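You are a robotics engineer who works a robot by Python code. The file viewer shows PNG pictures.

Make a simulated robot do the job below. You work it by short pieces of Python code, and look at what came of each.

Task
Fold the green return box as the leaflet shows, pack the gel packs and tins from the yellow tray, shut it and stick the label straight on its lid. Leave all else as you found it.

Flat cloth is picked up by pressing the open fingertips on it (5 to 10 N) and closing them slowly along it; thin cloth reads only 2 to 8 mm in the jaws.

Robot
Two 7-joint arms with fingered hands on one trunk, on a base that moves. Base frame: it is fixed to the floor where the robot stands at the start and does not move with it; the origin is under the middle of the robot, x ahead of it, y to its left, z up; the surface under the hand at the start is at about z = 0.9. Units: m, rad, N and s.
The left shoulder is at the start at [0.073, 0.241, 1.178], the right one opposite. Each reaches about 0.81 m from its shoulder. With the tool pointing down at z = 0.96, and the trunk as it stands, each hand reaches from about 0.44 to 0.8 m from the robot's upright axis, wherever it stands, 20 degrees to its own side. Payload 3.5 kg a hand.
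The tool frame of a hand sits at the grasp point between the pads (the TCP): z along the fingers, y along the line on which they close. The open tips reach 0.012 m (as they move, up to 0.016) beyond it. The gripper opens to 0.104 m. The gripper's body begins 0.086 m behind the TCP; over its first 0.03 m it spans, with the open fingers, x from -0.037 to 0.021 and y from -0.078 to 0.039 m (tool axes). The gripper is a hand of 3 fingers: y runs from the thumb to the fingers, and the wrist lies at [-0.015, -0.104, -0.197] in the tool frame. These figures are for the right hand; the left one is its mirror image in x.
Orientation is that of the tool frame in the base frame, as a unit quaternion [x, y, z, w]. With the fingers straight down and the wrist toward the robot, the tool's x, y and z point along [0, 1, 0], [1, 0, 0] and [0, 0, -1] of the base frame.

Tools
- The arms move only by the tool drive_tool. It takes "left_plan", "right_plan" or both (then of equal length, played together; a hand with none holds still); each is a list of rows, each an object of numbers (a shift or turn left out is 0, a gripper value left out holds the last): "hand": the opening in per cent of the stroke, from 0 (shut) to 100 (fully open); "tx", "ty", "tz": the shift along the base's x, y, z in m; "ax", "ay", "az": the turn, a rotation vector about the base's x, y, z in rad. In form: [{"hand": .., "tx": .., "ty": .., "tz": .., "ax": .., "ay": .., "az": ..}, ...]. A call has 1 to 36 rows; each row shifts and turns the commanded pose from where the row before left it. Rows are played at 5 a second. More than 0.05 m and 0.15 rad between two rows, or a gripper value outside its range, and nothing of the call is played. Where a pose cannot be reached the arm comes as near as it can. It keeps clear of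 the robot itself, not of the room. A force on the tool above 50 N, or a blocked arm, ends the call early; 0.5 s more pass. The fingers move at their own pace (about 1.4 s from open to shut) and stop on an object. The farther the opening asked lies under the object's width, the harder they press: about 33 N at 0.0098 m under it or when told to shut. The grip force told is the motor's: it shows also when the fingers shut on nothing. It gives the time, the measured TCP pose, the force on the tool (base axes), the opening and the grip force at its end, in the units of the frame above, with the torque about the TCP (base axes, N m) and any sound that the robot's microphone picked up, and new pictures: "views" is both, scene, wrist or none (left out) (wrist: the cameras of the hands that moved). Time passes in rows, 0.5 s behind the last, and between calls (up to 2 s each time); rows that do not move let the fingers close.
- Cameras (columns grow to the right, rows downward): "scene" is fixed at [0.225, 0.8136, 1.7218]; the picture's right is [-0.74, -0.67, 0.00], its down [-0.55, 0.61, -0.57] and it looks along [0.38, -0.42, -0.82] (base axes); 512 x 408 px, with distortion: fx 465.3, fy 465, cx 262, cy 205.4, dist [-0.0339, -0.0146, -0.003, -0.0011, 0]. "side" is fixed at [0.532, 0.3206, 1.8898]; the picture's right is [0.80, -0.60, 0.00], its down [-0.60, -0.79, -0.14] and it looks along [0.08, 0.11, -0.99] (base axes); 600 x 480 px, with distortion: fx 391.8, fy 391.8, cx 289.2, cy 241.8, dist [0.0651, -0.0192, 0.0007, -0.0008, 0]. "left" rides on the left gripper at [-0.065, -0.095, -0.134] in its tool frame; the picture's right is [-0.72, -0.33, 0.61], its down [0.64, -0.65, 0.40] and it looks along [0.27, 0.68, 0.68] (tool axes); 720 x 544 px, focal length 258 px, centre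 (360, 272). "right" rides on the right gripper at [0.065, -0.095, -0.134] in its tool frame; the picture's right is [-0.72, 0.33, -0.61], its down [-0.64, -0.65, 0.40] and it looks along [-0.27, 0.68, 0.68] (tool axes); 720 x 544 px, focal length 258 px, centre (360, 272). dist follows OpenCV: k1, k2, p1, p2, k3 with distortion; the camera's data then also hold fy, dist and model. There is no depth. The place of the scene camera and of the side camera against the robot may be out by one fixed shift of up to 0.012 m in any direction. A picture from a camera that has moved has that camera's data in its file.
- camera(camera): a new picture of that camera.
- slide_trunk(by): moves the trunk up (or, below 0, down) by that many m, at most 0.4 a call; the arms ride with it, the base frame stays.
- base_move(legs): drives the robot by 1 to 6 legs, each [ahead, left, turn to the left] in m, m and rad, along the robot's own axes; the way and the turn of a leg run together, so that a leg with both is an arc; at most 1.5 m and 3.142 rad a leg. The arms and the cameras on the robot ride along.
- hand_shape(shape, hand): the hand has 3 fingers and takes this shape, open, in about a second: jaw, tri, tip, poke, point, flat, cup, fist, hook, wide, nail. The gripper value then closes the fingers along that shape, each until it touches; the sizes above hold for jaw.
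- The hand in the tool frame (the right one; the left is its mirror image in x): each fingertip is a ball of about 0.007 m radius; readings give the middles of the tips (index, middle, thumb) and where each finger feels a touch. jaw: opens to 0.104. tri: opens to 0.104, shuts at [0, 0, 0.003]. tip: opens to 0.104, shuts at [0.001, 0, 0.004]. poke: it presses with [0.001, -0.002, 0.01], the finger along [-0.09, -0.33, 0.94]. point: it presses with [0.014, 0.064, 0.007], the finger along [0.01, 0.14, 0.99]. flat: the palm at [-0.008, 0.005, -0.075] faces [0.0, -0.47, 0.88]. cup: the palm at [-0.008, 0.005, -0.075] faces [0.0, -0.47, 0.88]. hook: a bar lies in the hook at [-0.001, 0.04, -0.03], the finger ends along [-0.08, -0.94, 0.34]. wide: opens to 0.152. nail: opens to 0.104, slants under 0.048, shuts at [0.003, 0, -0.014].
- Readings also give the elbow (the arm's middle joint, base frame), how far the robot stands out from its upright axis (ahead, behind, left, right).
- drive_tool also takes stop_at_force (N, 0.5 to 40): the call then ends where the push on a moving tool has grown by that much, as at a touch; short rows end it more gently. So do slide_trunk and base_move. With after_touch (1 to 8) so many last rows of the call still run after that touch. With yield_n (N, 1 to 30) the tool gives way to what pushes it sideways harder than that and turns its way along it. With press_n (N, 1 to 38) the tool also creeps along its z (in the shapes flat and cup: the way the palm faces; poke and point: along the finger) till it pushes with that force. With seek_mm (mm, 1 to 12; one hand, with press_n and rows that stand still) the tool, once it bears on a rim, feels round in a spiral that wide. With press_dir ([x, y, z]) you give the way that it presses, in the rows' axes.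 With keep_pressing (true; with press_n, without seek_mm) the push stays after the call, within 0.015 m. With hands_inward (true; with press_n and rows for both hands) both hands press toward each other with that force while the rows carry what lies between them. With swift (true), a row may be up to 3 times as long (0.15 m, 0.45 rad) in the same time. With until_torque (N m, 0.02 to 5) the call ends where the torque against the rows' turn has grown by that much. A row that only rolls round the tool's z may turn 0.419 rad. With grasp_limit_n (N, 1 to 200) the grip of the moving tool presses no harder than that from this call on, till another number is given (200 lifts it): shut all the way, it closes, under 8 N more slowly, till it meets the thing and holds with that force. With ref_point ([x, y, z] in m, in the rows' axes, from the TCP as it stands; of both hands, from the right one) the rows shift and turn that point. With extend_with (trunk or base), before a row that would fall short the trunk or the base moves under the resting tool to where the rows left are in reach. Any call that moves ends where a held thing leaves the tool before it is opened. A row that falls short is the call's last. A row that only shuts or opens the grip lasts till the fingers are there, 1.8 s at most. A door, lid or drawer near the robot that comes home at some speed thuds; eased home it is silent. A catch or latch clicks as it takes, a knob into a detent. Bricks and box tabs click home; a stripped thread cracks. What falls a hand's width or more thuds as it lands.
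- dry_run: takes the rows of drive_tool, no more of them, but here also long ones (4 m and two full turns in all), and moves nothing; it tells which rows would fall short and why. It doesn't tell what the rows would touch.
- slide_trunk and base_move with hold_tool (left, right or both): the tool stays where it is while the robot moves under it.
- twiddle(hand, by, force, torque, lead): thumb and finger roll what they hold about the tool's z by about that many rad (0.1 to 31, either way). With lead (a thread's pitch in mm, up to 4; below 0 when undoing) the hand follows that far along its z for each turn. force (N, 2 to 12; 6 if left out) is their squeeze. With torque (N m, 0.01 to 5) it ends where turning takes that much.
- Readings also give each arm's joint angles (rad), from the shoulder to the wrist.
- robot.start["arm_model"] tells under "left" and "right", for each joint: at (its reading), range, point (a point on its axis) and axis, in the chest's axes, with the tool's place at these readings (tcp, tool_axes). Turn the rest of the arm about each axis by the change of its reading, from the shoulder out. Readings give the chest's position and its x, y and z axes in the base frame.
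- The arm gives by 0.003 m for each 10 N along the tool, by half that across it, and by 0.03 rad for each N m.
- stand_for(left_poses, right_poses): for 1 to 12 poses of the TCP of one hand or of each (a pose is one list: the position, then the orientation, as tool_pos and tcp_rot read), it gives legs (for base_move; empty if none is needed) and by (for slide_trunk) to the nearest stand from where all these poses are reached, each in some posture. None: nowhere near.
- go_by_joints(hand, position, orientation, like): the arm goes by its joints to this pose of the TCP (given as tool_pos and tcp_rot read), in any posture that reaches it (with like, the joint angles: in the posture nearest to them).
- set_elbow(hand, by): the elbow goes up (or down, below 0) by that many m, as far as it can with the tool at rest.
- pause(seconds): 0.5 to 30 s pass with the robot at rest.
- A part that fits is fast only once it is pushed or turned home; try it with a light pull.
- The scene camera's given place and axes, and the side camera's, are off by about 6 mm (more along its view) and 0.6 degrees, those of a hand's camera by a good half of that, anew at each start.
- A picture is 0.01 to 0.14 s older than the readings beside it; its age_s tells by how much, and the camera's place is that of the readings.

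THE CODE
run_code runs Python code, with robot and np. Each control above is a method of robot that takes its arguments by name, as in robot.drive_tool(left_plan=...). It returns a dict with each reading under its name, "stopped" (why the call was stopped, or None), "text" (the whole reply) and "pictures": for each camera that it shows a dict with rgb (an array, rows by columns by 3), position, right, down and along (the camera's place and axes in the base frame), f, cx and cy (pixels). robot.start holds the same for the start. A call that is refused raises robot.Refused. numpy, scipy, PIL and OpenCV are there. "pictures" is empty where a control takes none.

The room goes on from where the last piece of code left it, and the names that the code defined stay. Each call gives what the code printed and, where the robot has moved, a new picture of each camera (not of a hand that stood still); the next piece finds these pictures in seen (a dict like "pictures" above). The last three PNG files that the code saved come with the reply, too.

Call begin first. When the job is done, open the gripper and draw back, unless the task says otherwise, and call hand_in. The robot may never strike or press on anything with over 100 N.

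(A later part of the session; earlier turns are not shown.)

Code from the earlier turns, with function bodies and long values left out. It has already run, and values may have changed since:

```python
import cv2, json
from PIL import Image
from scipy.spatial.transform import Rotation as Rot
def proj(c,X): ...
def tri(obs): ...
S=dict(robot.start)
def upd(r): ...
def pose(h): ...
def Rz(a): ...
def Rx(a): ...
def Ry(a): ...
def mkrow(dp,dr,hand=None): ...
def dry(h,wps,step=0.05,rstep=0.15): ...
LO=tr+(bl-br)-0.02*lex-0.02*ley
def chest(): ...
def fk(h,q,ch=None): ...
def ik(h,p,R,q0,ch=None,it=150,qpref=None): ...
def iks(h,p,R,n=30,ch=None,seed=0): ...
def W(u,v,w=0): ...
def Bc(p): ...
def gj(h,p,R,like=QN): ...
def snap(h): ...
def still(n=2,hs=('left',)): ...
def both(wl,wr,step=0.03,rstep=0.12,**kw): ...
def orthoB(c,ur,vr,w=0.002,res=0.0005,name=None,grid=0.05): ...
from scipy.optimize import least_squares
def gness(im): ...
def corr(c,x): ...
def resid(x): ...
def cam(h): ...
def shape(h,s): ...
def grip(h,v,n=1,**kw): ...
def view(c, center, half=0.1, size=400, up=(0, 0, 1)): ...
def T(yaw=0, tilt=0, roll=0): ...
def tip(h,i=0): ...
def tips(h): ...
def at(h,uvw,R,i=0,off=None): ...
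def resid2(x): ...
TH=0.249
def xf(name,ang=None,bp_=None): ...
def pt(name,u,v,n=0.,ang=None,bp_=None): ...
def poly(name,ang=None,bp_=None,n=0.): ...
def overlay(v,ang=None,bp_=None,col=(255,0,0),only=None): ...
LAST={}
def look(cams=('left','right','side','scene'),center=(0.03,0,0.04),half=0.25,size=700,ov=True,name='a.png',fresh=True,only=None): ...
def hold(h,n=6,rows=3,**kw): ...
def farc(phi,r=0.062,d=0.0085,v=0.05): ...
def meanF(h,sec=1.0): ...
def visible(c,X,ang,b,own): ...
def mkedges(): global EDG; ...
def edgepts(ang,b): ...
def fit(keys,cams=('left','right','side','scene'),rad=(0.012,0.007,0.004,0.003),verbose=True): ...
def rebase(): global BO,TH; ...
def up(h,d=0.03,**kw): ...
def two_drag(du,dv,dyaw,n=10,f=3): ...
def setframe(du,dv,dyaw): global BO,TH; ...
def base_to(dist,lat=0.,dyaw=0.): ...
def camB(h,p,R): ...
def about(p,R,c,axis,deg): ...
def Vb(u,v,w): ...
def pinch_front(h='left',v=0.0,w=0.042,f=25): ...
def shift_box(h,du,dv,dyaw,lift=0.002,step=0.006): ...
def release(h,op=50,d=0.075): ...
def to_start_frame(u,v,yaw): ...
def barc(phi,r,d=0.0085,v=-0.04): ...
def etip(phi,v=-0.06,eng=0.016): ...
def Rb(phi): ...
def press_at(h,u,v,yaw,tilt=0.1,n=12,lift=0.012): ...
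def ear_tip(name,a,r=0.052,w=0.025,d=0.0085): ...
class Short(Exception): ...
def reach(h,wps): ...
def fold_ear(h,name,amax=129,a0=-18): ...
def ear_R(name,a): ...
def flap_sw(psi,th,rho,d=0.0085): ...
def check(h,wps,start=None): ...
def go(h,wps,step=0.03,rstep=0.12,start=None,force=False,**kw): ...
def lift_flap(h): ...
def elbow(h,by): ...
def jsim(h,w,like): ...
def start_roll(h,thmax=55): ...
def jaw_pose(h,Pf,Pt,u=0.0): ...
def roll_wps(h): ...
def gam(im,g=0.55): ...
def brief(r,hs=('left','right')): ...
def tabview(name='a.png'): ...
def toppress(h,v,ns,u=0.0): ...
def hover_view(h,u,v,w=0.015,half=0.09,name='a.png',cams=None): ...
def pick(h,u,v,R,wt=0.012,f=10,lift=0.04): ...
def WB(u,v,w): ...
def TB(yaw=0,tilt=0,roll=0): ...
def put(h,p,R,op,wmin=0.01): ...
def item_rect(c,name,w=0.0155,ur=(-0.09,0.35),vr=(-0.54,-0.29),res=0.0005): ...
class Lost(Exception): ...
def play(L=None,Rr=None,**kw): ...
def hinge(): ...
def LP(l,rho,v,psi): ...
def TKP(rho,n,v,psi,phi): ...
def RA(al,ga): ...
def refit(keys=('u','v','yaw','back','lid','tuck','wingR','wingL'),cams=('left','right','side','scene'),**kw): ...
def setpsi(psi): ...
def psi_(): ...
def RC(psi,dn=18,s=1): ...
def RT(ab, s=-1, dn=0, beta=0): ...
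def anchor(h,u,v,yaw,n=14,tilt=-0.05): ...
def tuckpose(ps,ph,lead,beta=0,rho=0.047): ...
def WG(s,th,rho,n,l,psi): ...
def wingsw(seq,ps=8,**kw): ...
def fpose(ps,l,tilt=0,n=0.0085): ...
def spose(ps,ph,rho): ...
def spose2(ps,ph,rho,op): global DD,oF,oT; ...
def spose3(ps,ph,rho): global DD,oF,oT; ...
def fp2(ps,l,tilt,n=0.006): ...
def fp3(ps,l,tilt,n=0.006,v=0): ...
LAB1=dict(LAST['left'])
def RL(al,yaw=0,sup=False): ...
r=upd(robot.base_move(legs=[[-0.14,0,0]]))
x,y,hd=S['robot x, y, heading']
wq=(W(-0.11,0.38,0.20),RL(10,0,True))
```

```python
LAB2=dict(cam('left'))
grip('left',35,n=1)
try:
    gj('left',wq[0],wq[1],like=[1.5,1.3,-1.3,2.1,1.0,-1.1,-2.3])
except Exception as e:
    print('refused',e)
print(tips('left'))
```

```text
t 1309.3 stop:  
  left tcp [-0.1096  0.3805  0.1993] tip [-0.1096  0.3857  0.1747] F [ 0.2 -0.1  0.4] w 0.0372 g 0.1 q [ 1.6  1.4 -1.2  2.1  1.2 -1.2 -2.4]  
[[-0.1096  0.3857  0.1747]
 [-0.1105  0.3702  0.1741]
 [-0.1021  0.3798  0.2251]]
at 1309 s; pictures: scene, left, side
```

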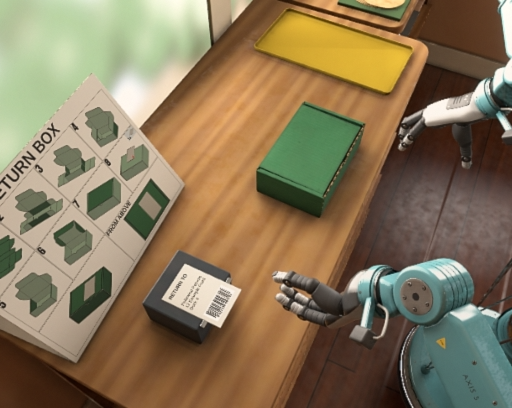

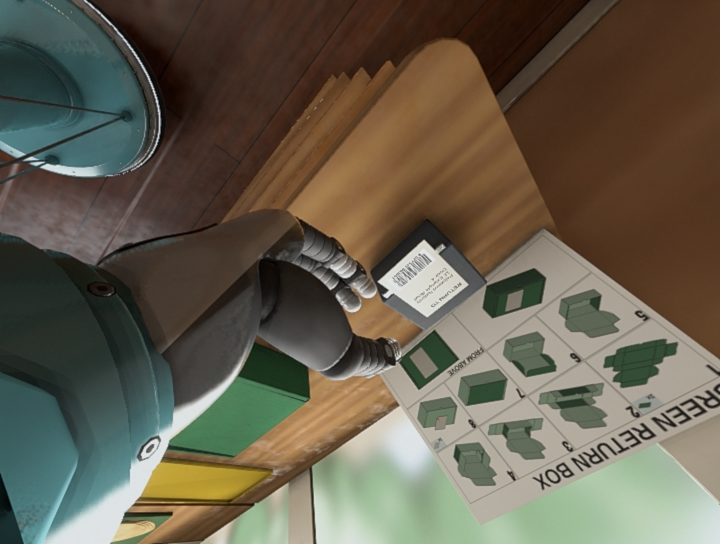

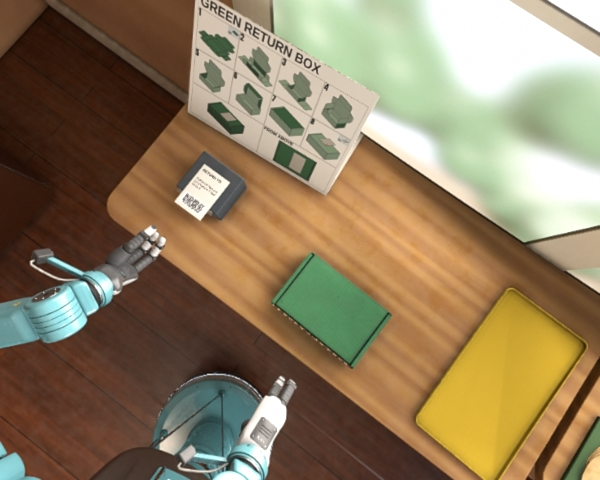

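```python
LAB3=dict(cam('left'))
go('left',[(W(-0.085,0.398,0.085),RL(3,0.02,True))],step=0.02)
LAB4=dict(cam('left')); SI=cam('side'); SC=cam('scene')
def labpts(x,n=14):
    # x: u,v,w,yaw,pitch(nose down +),roll,L,Wd  -> edge points (world), dirs, outward normals
    Rl=Rz(TH+x[3])*Ry(x[4])*Rx(x[5]); c=W(*x[:3]); L,Wd=x[6]/2,x[7]/2
    s=np.linspace(-0.88,0.88,n); P=[];D=[];N=[]
    for a,b,d,nn in ((L,None,(0,1,0),(1,0,0)),(-L,None,(0,1,0),(-1,0,0)),(None,Wd,(1,0,0),(0,1,0)),(None,-Wd,(1,0,0),(0,-1,0))):
        for t in s:
            P.append([a if a is not None else t*L, b if b is not None else t*Wd,0]); D.append(d); N.append(nn)
    return c+Rl.apply(P),Rl.apply(np.array(D,float)),Rl.apply(np.array(N,float))
def labcorn(x):
    Rl=Rz(TH+x[3])*Ry(x[4])*Rx(x[5]); L,Wd=x[6]/2,x[7]/2
    return W(*x[:3])+Rl.apply([[L,Wd,0],[L,-Wd,0],[-L,-Wd,0],[-L,Wd,0]])
def labfit(x,cs,free=(0,1,2,3),rad=(0.008,0.004,0.0025),wts=None,verbose=True):
    x=np.array(x,float); free=list(free); sc_=np.array([1e-3,1e-3,1e-3,1e-2,1e-2,1e-2,1e-3,1e-3])[free]
    G=[cv2.GaussianBlur(c['rgb'].astype(np.float32).min(2),(0,0),0.5) for c in cs]
    for rd in rad:
        X,D,N=labpts(x); M=[]
        for k,(c,g) in enumerate(zip(cs,G)):
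            uv=proj(c,X); t=proj(c,X+D*0.002)-uv; t/=np.linalg.norm(t,axis=1,keepdims=True); n=np.c_[-t[:,1],t[:,0]]
            n*=np.sign(((proj(c,X+N*0.002)-uv)*n).sum(1))[:,None]
            sc=c['f']/((X-c['position'])@c['along'])
            s=np.linspace(-1,1,61); off=s[None]*np.maximum(2.0,rd*sc)[:,None]
            Pp=(uv[:,None]+off[...,None]*n[:,None])
            A=cv2.remap(g,*[(Pp-n[:,None]*0.8)[...,i].astype(np.float32) for i in (0,1)],cv2.INTER_CUBIC)
            B=cv2.remap(g,*[(Pp+n[:,None]*0.8)[...,i].astype(np.float32) for i in (0,1)],cv2.INTER_CUBIC)
            Gd=A-B; j=Gd.argmax(1); gm=Gd.max(1); ok=(gm>30)&(j>0)&(j<60); i=np.where(ok)[0]
            M.append((c,i,Pp[i,j[i]],n[i],1 if wts is None else wts[k]))
        x0=x.copy()
        def res(z):
            y=x0.copy(); y[free]+=z*sc_; X,_,_=labpts(y)
            return np.concatenate([((proj(c,X[i])-q)*n).sum(1)*w for c,i,q,n,w in M]+[z*0.02])
        so=least_squares(res,np.zeros(len(free)),loss='cauchy',f_scale=0.7); x[free]+=so.x*sc_
    if verbose: print('label',x.round(4),'n',[len(m[1]) for m in M],'med',np.median(abs(so.fun)).round(2))
    return x
def labshow(x,cs,half=0.09,size=600,name='a.png'):
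    ims=[]
    for c in cs:
        d=W(*x[:3])-c['position']; upv=(0,0,1) if abs(d[2])/np.linalg.norm(d)<0.85 else Rz(TH).apply([1,0,0])
        v=view(c,W(*x[:3]),half,size,up=upv); im=v['rgb'].copy()
        cv2.polylines(im,[np.round(proj(v,labcorn(x))*8).astype(np.int32)],True,(255,0,0),1,cv2.LINE_AA,3); ims.append(im)
    if len(ims)==4: out=np.vstack([np.hstack(ims[:2]),np.hstack(ims[2:])])
    else: out=np.hstack(ims)
    Image.fromarray(out).save(name)
x0=[0.029,0.402,0.072,0.03,0,0,0.116,0.077]
xs=labfit(x0,[SI,SC],free=(0,1,2,3,6,7))
xh=labfit(x0,[LAB1,LAB2,LAB3,LAB4],free=(0,1,2,3,6,7))
xa=labfit(xh,[LAB1,LAB2,LAB3,LAB4,SI,SC],free=(0,1,2,3,4,5,6,7))
labshow(xh,[LAB2,LAB3,LAB4,SC],size=700)
```

```text
t 1313.0 stop:  
  left tcp [-0.0848  0.3968  0.0859] tip [-0.0817  0.4021  0.0615] F [0.1 0.7 0. ] w 0.0372 g 0.0 q [ 1.3  1.4 -1.4  2.1  0.7 -0.8 -2.1]  
label [0.0275 0.4015 0.0756 0.0348 0.     0.     0.1144 0.0764] n [56, 56] med 0.07
label [0.0286 0.4038 0.0715 0.0316 0.     0.     0.1171 0.077 ] n [26, 30, 56, 50] med 0.16
label [ 0.0282  0.4037  0.0716  0.0311 -0.0035 -0.0098  0.1158  0.0769] n [27, 19, 55, 50, 56, 43] med 0.25
at 1313 s; pictures: scene, left, side, a.png
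```

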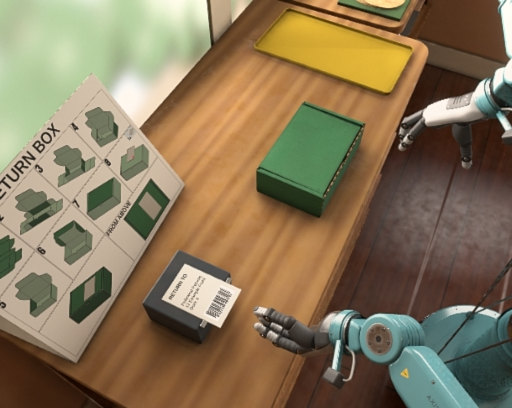

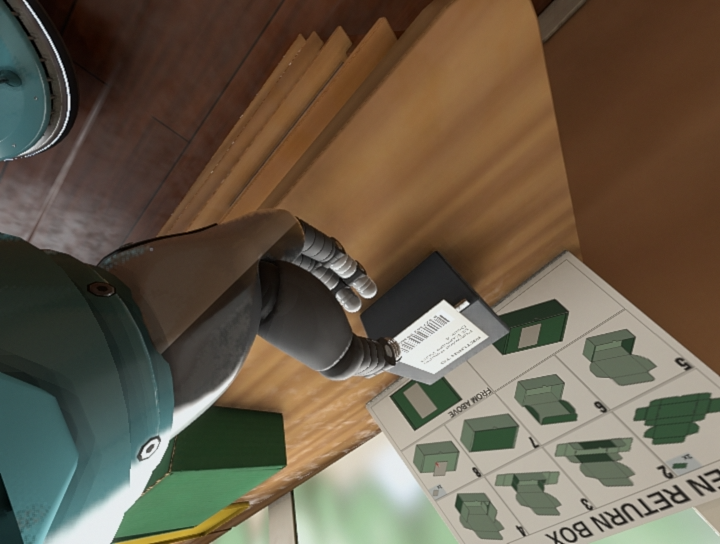

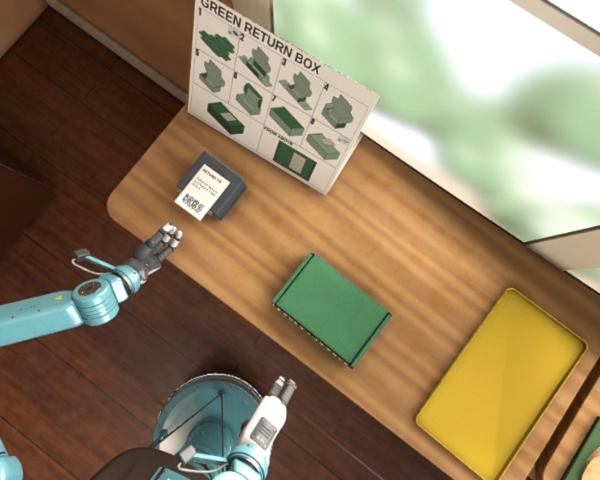

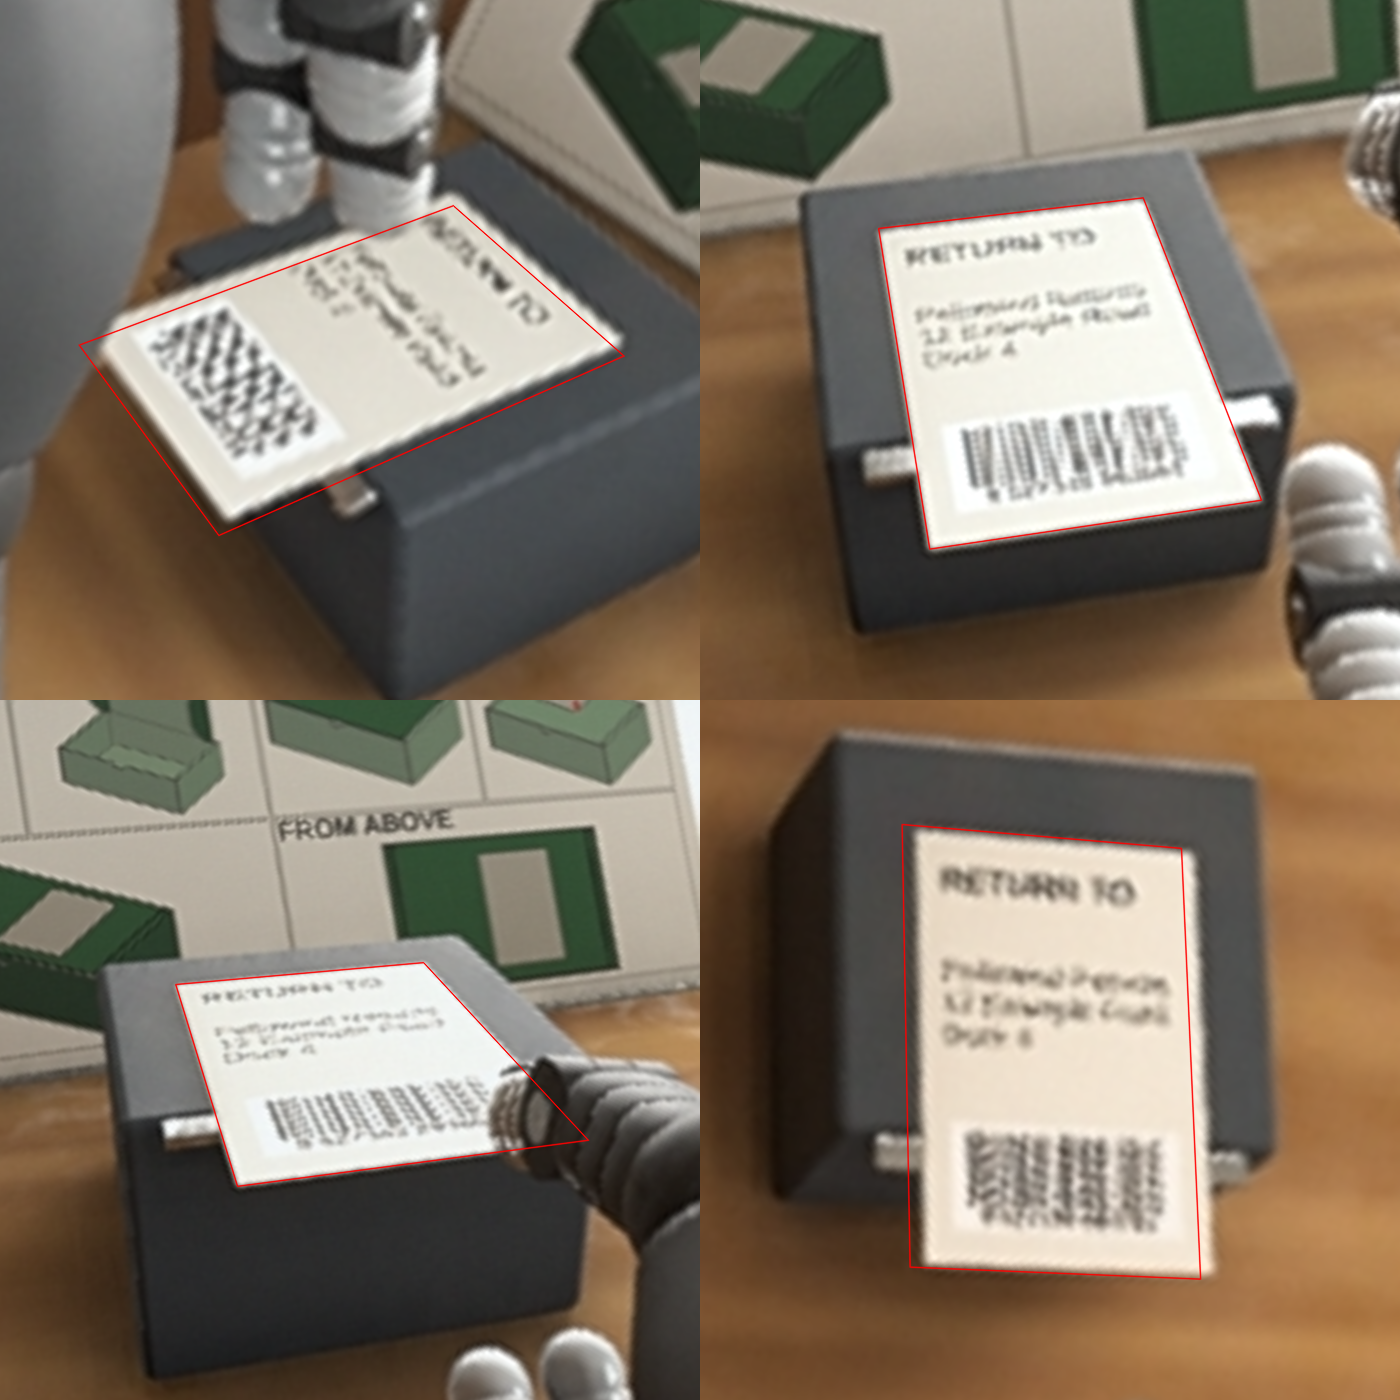

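```python
grip('left',18,n=1)
RLab=RL(1,0.031,True)
go('left',[(W(-0.055,0.4015,0.0715),RLab)],step=0.01)
go('left',[(W(-0.0245,0.4025,0.0715),RLab)],step=0.005,stop_at_force=3)
print(tips('left'))
L5=dict(cam('left')); SC=cam('scene')
x5=labfit(xh,[L5],free=(0,1,3))
labshow(x5,[L5,SC],size=700)
```

```text
t 1317.7 stop:  
  left tcp [-0.0553  0.4003  0.0717] tip [-0.0527  0.4065  0.0551] F [ 0.7 -0.1 -0.2] w 0.0178 g 0.1 q [ 1.3  1.3 -1.4  1.9  0.6 -0.8 -2.1]  
t 1319.6 stop:  
  left tcp [-0.0244  0.4029  0.0693] tip [-0.0217  0.4091  0.0527] F [-0.5 -0.1  0.7] w 0.0178 g 0.0 q [ 1.3  1.2 -1.4  1.8  0.7 -0.7 -2.2]  
[[-0.0217  0.4091  0.0527]
 [-0.0194  0.3916  0.0524]
 [-0.0213  0.4035  0.0861]]
label [0.0322 0.4026 0.0715 0.028  0.     0.     0.1171 0.077 ] n [48] med 0.53
at 1320 s; pictures: scene, left, side, a.png
```

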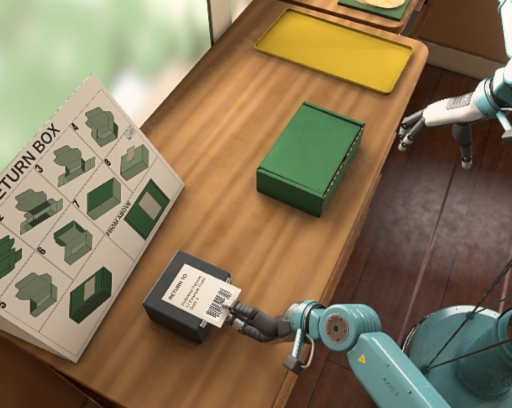

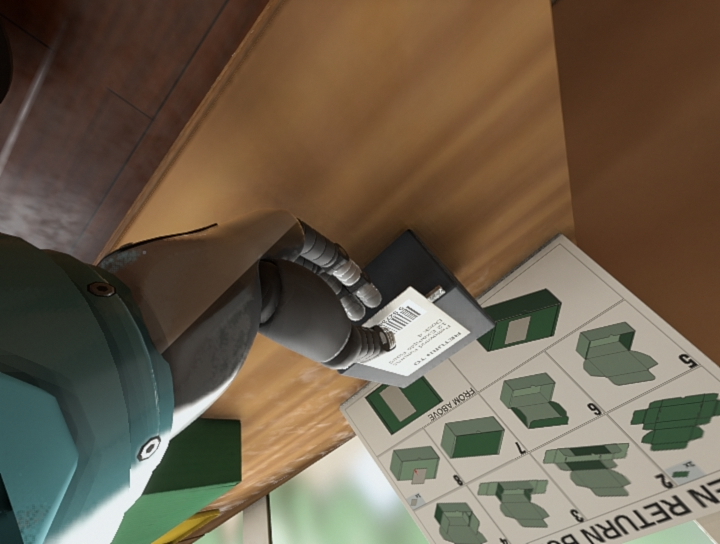

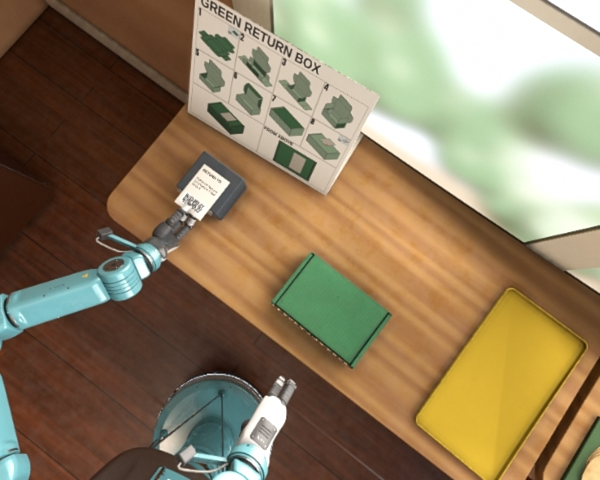

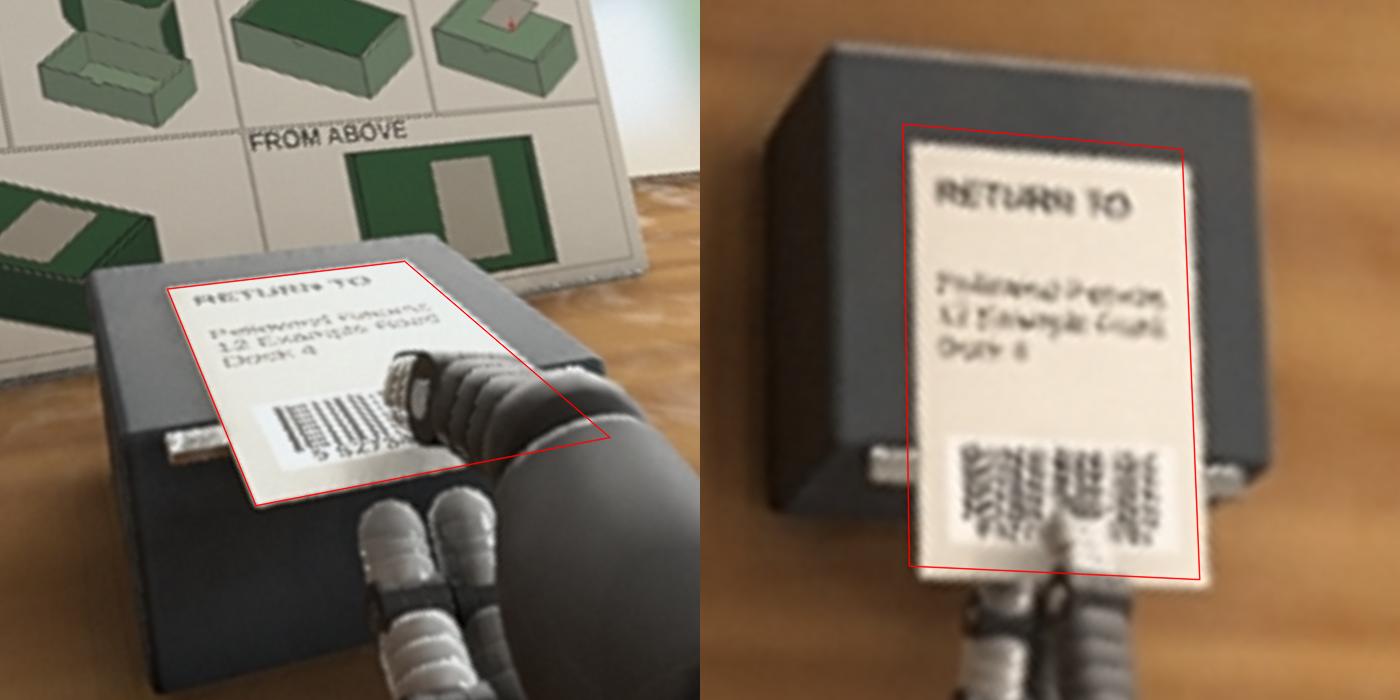

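```python
xx=xh.copy(); xx[6:]=[0.116,0.0765]
for c in (LAB3,LAB4,L5): labfit(xx,[c],free=(0,1,2,3))
p,R=pose('left'); print(Bc(p),(RLab.inv()*R).as_rotvec().round(3))
r=play(L=[mkrow([0,0,0.0025],[0,0,0]),mkrow([0,0,0],[0,0,0])])
L5=dict(cam('left')); x5=labfit(xx,[L5],free=(0,1,2,3)); print(Bc(pose('left')[0]))
```

```text
label [0.0266 0.404  0.0728 0.0332 0.     0.     0.116  0.0765] n [54] med 0.12
label [0.0264 0.4042 0.0726 0.0296 0.     0.     0.116  0.0765] n [50] med 0.09
label [0.0276 0.4036 0.074  0.0279 0.     0.     0.116  0.0765] n [49] med 0.1
[-0.0244  0.4029  0.0693] [ 0.006 -0.005  0.001]
t 1322.2 stop:  
  left tcp [-0.025   0.4038  0.0738] tip [-0.0222  0.4099  0.0572] F [1.3 0.5 0.1] w 0.0178 g 0.1 q [ 1.3  1.2 -1.4  1.8  0.7 -0.7 -2.2]  
label [0.0282 0.4028 0.0731 0.0305 0.     0.     0.116  0.0765] n [45] med 0.09
[-0.025   0.4038  0.0738]
at 1322 s; pictures: scene, left, side
```

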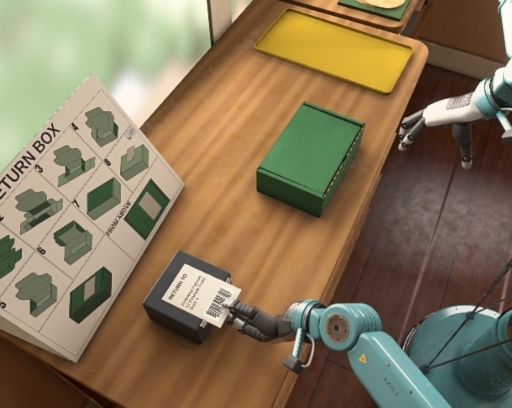

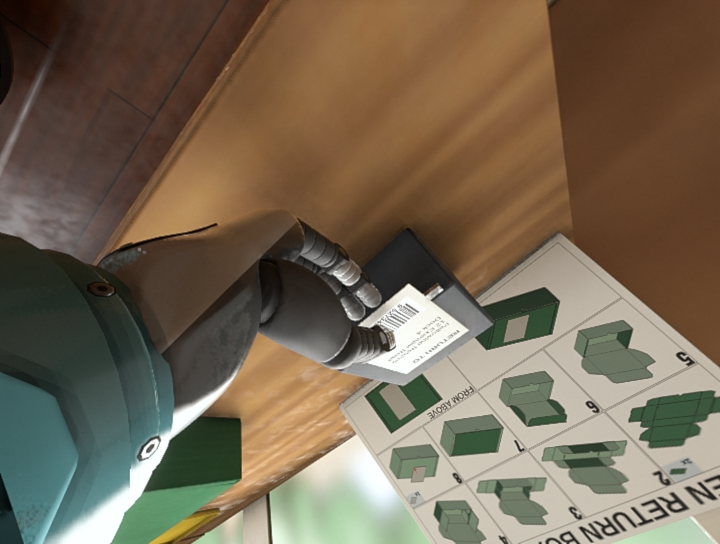

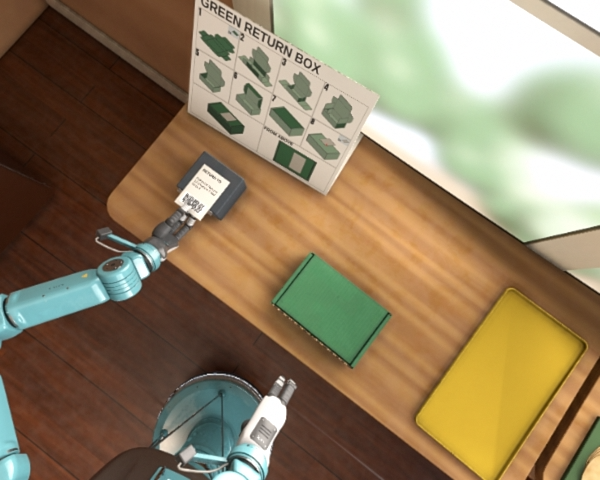

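```python
z=lambda hd=None: mkrow([0,0,0],[0,0,0],hd)
r=play(L=[z(12),z(7),z(0),z(0),z(0)],grasp_limit_n=12)
print(tips('left'))
L5=dict(cam('left')); SC=cam('scene'); x5=labfit(x5,[L5],free=(0,1,2,3,4,5))
labshow(x5,[L5,SC],size=700)
```

```text
t 1326.4 stop:  
  left tcp [-0.0249  0.4033  0.0749] tip [-0.0226  0.4094  0.0695] F [-2.1 -0.6  2.5] w 0.004 g 12.1 q [ 1.3  1.2 -1.4  1.8  0.7 -0.7 -2.2] touch [[-0.0058, -0.0006, 0.0019], [0.0108, -0.0009, 0.0016], [-0.0008, 0.0, 0.0027]]
[[-0.0226  0.4094  0.0695]
 [-0.0212  0.3921  0.0684]
 [-0.0225  0.4047  0.0808]]
label [ 0.0265  0.4043  0.0729  0.0303  0.0022 -0.0005  0.116   0.0765] n [47] med 0.09
at 1327 s; pictures: scene, left, side, a.png
```

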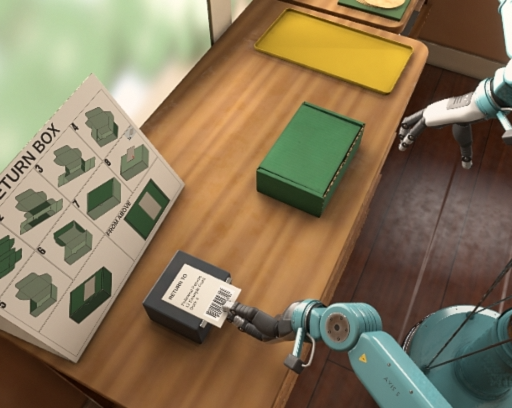

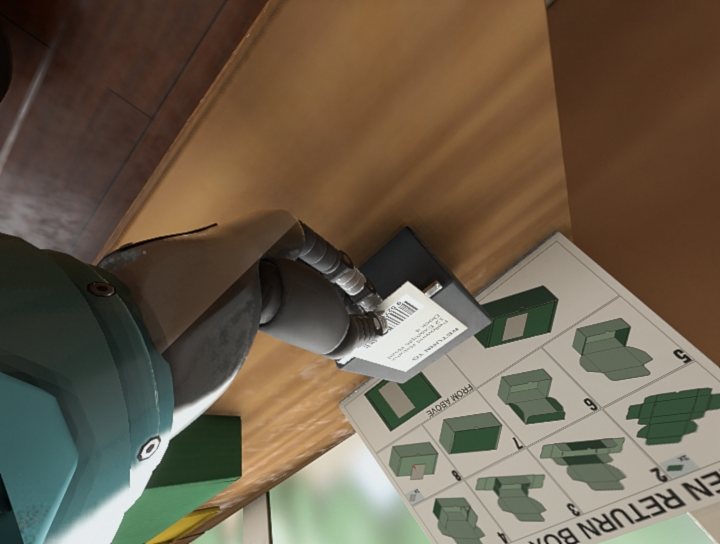

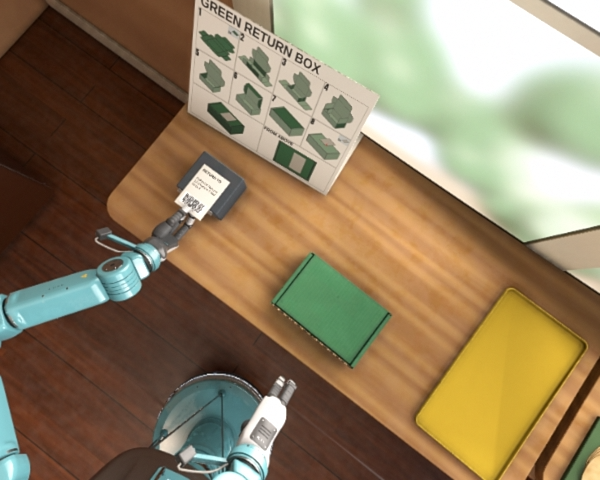

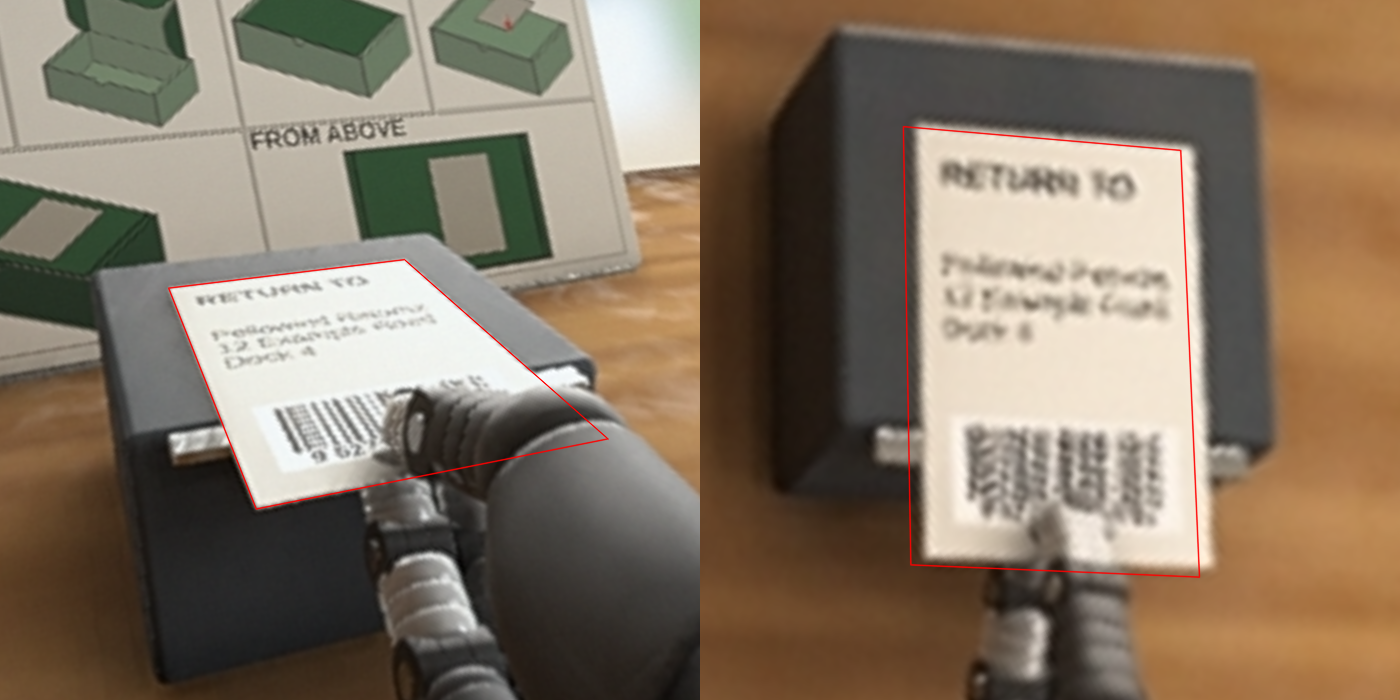

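```python
du=Rz(TH+0.03).apply([1,0,0])
for k in range(3):
    r=play(L=[mkrow(-du*0.001+[0,0,0.0007],[0,0,0])]*3+[z(),z()],stop_at_force=6)
    if r['stopped']: break
L5=dict(cam('left')); SC=cam('scene')
labshow(x5,[L5,SC],size=700)
```

```text
t 1329.9 stop:  
  left tcp [-0.0269  0.4018  0.0765] tip [-0.0251  0.4077  0.0715] F [ 5.4  1.4 -0.3] w 0.0039 g 11.9 q [ 1.3  1.2 -1.4  1.8  0.7 -0.7 -2.2] touch [[-0.0053, 0.0007, 0.0014], [0.0107, -0.0003, 0.0036], [-0.001, -0.0002, 0.0017]]
t 1331.1 stop:  
  left tcp [-0.0324  0.4037  0.0783] tip [-0.0308  0.4098  0.0725] F [-0.8  0.3 -0.4] w 0.0038 g 12.5 q [ 1.3  1.2 -1.4  1.8  0.7 -0.7 -2.2] touch [[-0.0059, 0.0016, 0.0026], [0.0107, 0.0011, 0.0025], [-0.0007, 0.0004, 0.0019]]
t 1332.3 stop:  
  left tcp [-0.0341  0.4037  0.0795] tip [-0.0325  0.4098  0.0737] F [-0.9 -0.2 -0.4] w 0.0038 g 11.9 q [ 1.3  1.2 -1.4  1.8  0.7 -0.7 -2.2] touch [[-0.0059, 0.0006, 0.0024], [0.0107, 0.0011, 0.0033], [-0.0016, 0.0018, 0.0024]]
at 1332 s; pictures: scene, left, side, a.png
```

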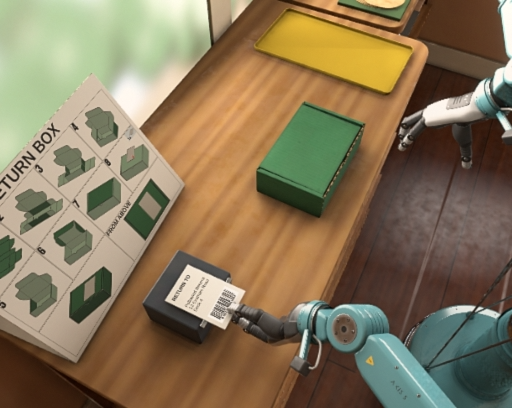

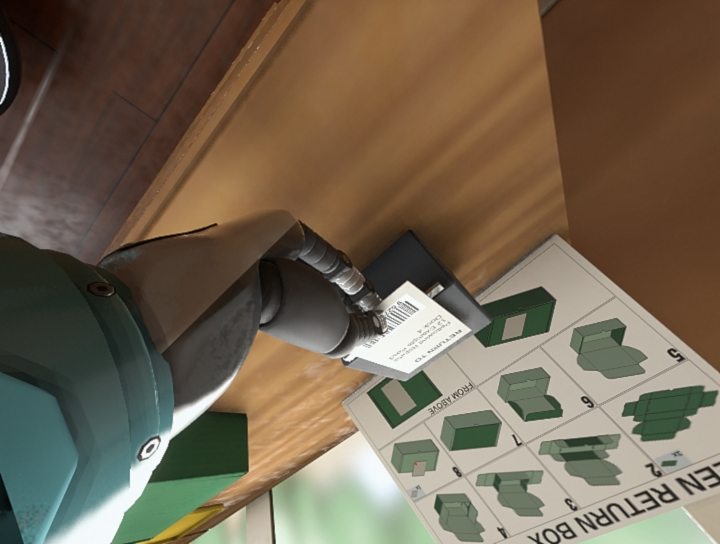

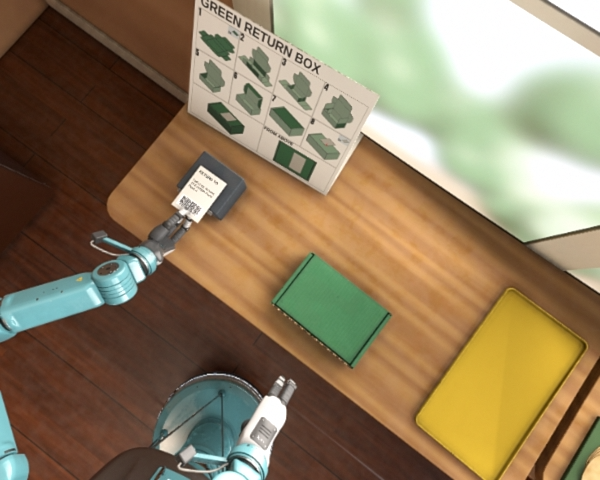

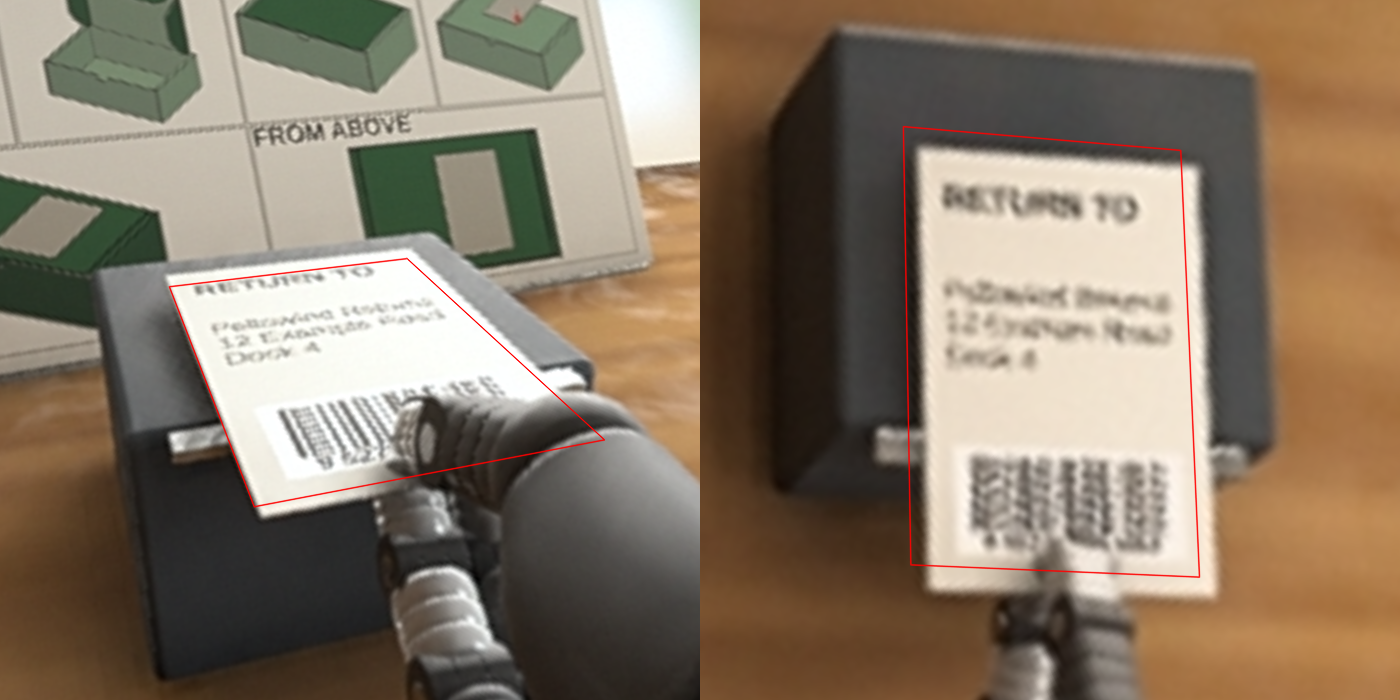

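```python
x6=x5.copy(); x6[0]-=0.009; x6[2]+=0.008; x6[4]=-0.05
x6=labfit(x6,[L5],free=(0,1,2,3,4,5))
def lab_in_tool(x):
    p,R=pose('left'); Rl=Rz(TH+x[3])*Ry(x[4])*Rx(x[5])
    return R.inv().apply(W(*x[:3])-p), R.inv()*Rl
def lab_now():
    p,R=pose('left'); c=Bc(p+R.apply(LO[0])); e=(Rz(-TH)*R*LO[1]).as_euler('ZYX')
    return np.r_[c,e,0.116,0.0765]
LO=lab_in_tool(x6); print(LO[0],LO[1].as_matrix().round(3))
p,R=pose('left')
go('left',[(p+[0,0,0.02]-du*0.01,R),(p+[0,0,0.07]-du*0.02,R)],step=0.008)
L5=dict(cam('left')); SC=cam('scene'); SI=cam('side')
print(lab_now().round(4))
x6=labfit(lab_now(),[L5],free=(0,1,2,3,4,5))
xs=labfit(lab_now(),[SI,SC],free=(0,1,2,3,4,5))
labshow(x6,[L5,SC],size=700)
```

```text
label [ 0.0189  0.4052  0.0776  0.044  -0.0277  0.0084  0.116   0.0765] n [47] med 0.09
[0.0003 0.0013 0.053 ] [[-0.01  -1.     0.01 ]
 [-0.039 -0.01  -0.999]
 [ 0.999 -0.011 -0.039]]
t 1336.7 stop:  
  left tcp [-0.055   0.4014  0.1487] tip [-0.0535  0.4082  0.1438] F [-0.6 -1.2  0.2] w 0.0039 g 11.6 q [ 1.4  1.3 -1.3  2.   0.8 -0.9 -2.3] touch [[-0.0064, -0.0001, 0.0019], [0.0106, 0.0016, 0.0024], [-0.0008, -0.0004, 0.0023]]
[-0.002   0.4027  0.1467  0.042  -0.0257  0.0087  0.116   0.0765]
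label [-0.0019  0.4023  0.1487  0.0214 -0.0405  0.0467  0.116   0.0765] n [46] med 0.1
label [-0.0017  0.4003  0.1508  0.0231 -0.0167  0.041   0.116   0.0765] n [55, 55] med 0.19
at 1337 s; pictures: scene, left, side, a.png
```

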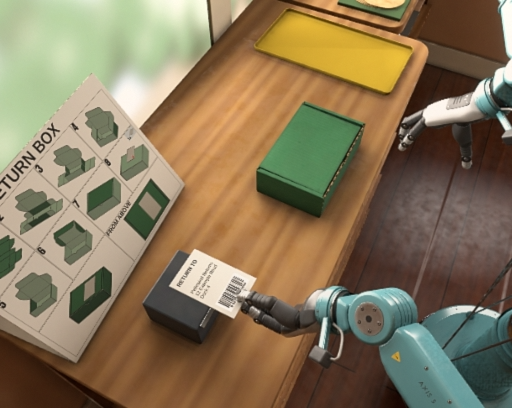

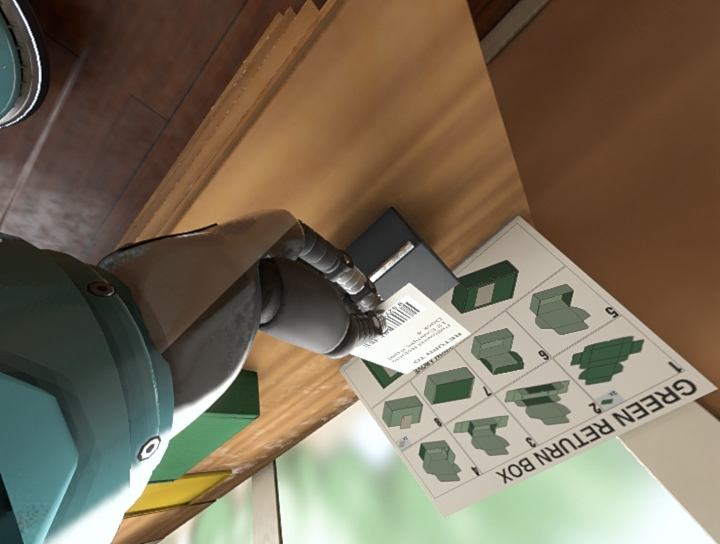

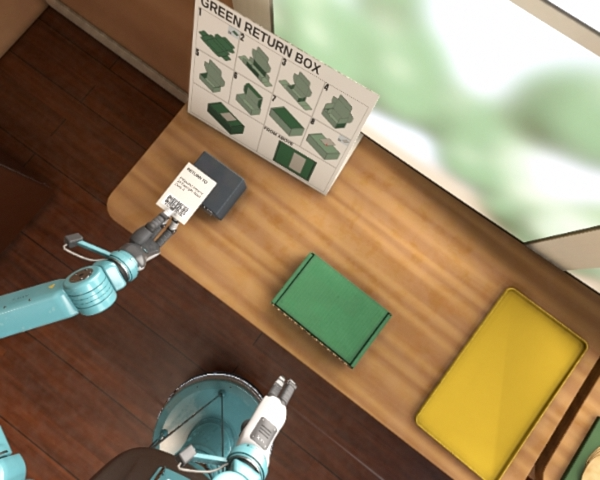

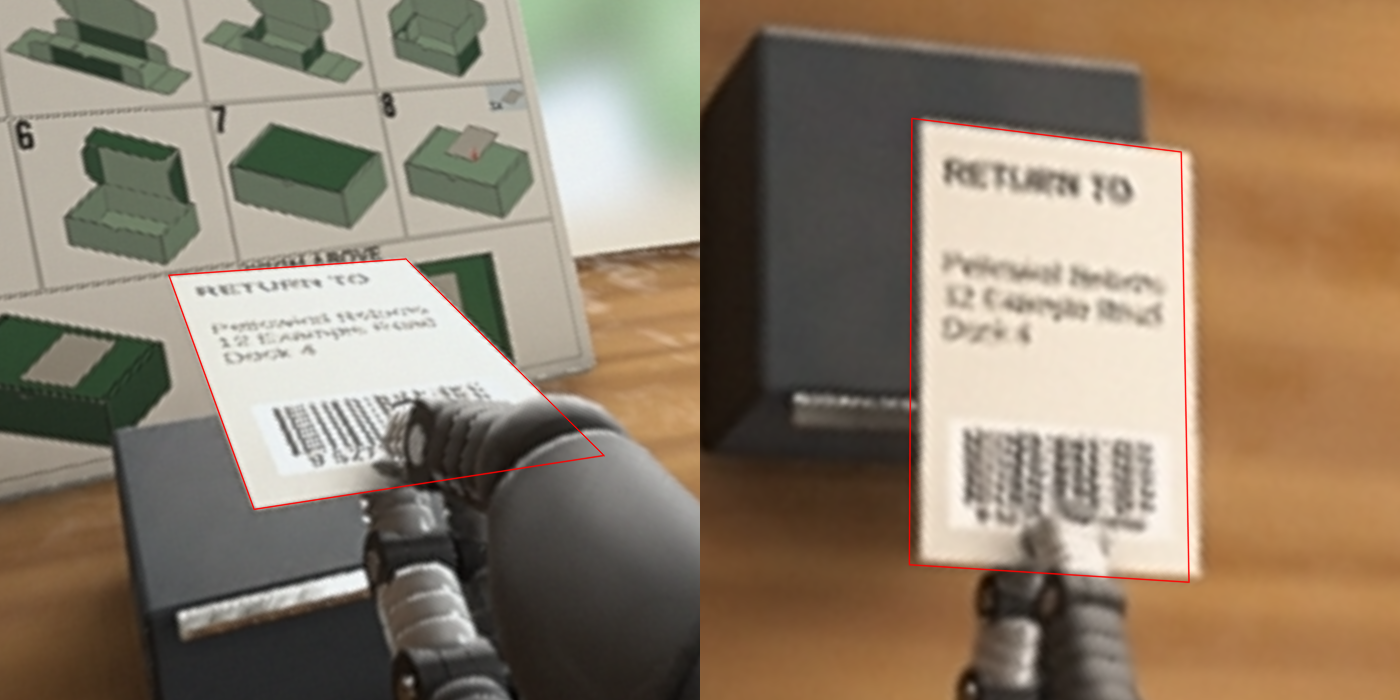

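```python
LO=lab_in_tool(x6); print(LO[0],LO[1].as_matrix().round(3))
def tool_for(x):
    Rl=Rz(TH+x[3])*Ry(x[4])*Rx(x[5]); R=Rl*LO[1].inv(); return (W(*x[:3])-R.apply(LO[0]),R)
qs=[tool_for([0,0.2,0.15,0,0.1,0]),tool_for([0,-0.021,0.135,0,0.2,0])]
print(reach('left',qs)); dry('left',qs)
go('left',qs,step=0.02)
L5=LAST['left']=dict(cam('left')); SC=cam('scene'); SI=cam('side')
print(lab_now().round(4))
x6=labfit(lab_now(),[L5],free=(0,1,2,3,4,5))
xs=labfit(lab_now(),[SI,SC],free=(0,1,2,3,4,5))
labshow(x6,[L5,SC,SI],size=600,half=0.14)
```

```text
[ 0.0007 -0.0007  0.0531] [[ 0.01  -0.999  0.047]
 [-0.054 -0.048 -0.997]
 [ 0.998  0.008 -0.054]]
[0.354 0.449]
left hand would fall short: row 2 (row 2: the arm would meet the other arm; short by 0.086 m and 0.035 rad; the last pose is in reach with the trunk moved by -0.15 m; with extend_with the robot looks for a place from which the rows are in reach)
left fingertips at the last pose, as now bent (base frame): [[0.551, 0.212, 1.043], [0.556, 0.195, 1.042], [0.554, 0.208, 1.053]]
t 1343.0 stop:  ['left hand out of reach, approached as far as the arm can: row 19 (row 19: the arm would meet the other arm; short by 0.013 m and 0.0 rad)']
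  left tcp [-0.051   0.0671  0.1535] tip [-0.0498  0.0719  0.1483] F [-0.2  0.7 -0.1] w 0.0039 g 11.9 q [ 1.6  0.4 -1.3  1.8  0.8 -1.6 -1.8] touch [[-0.0042, 0.0008, 0.0018], [0.0104, 0.0016, 0.003], [-0.001, 0.0002, 0.002]]
Traceback (most recent call last):
  File "code164", line 6, in <module>
    go('left',qs,step=0.02)
    ~~^^^^^^^^^^^^^^^^^^^^^
  File "code51", line 14, in go
    return play(L=rows,**kw) if h=='left' else play(Rr=rows,**kw)
           ~~~~^^^^^^^^^^^^^
  File "code99", line 4, in play
    r=_play0(L,Rr,**kw)
  File "code43", line 15, in play
    brief(r,hs); raise Short()
                 ^^^^^^^^^^^^^
Short
at 1343 s; pictures: scene, left, side
```

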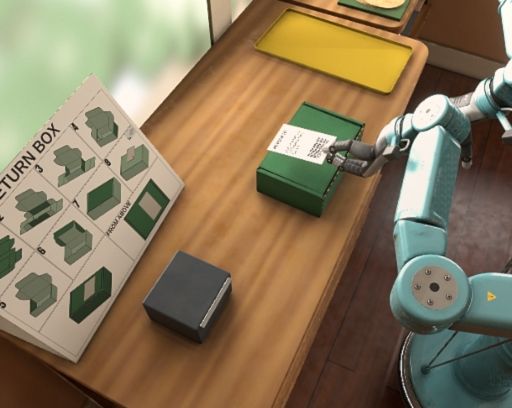

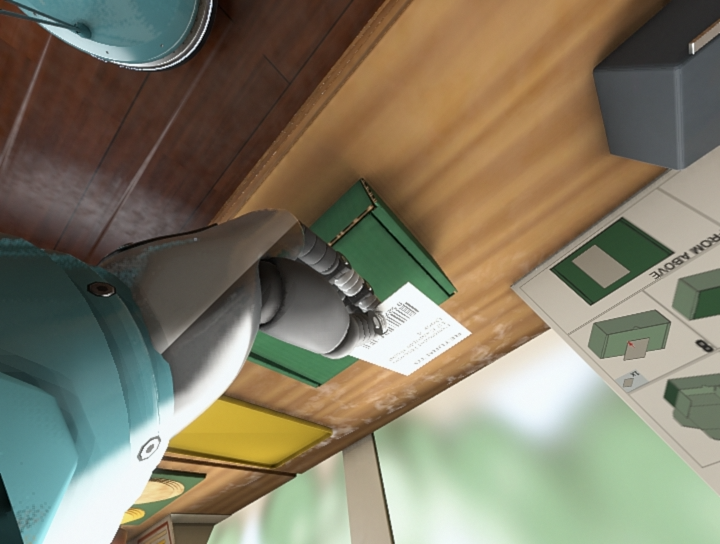

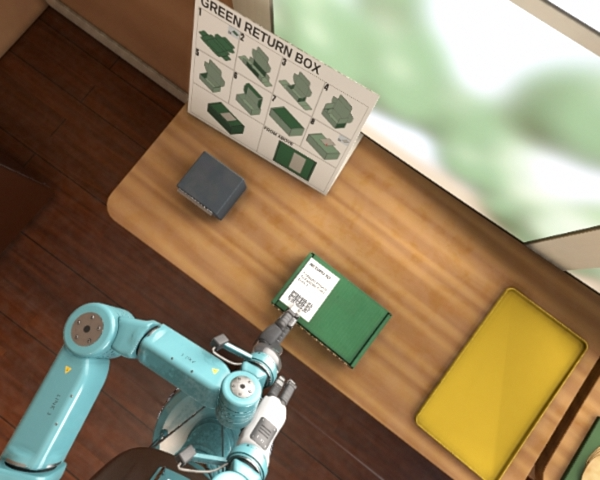

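```python
for yw,ro in ((1.57,0.3),(1.57,-0.3),(1.57,0.45),(1.57,-0.45)):
    q=(W(0.05,-0.021,0.09),T(yw,0,ro)); o=iks('right',*q,n=16)
    print(yw,ro,reach('right',[q]),Rz(-TH).apply(q[1].apply([0,0,1])).round(2),[(round(float(a[0]),2),a[1].round(1).tolist()) for a in o[:3]])
p,R=pose('right')
go('right',[(W(-0.22,-0.16,0.19),R),(W(-0.08,-0.2,0.19),T(0.8,0))])
shape('right','tip'); grip('right',40); print(tips('right')); print(S['right_fingertips'])
```

```text
1.57 0.3 [0.702] [-0.3   0.   -0.96] []
1.57 -0.3 [0.588] [ 0.3  -0.   -0.96] []
1.57 0.45 [0.729] [-0.43  0.   -0.9 ] []
1.57 -0.45 [0.561] [ 0.43 -0.   -0.9 ] [(0.53, [1.9, 0.1, -2.0, 0.8, -0.7, 0.7, 1.8]), (0.48, [1.5, 0.1, -0.9, 0.8, 1.3, -1.1, -1.2]), (0.44, [1.4, 0.0, -0.7, 0.8, 1.1, -1.2, -1.2])]
t 1348.2 stop:  
  right tcp [-0.0792 -0.1984  0.1897] tip [-0.0424 -0.1524  0.1861] F [-1.3 -0.3  0.2] w 0.0962 g 0.1 q [ 1.8  0.9 -1.3  1.6  1.6 -1.2  0. ]  
[[-0.0593 -0.1783  0.1854]
 [-0.0765 -0.2073  0.2365]
 [-0.0988 -0.2183  0.1867]]
[[-0.0004, 0.0282, 0.0044], [-0.0084, -0.0044, -0.0468], [0.0, -0.028, 0.0029]]
at 1351 s; pictures: scene, right, side
```

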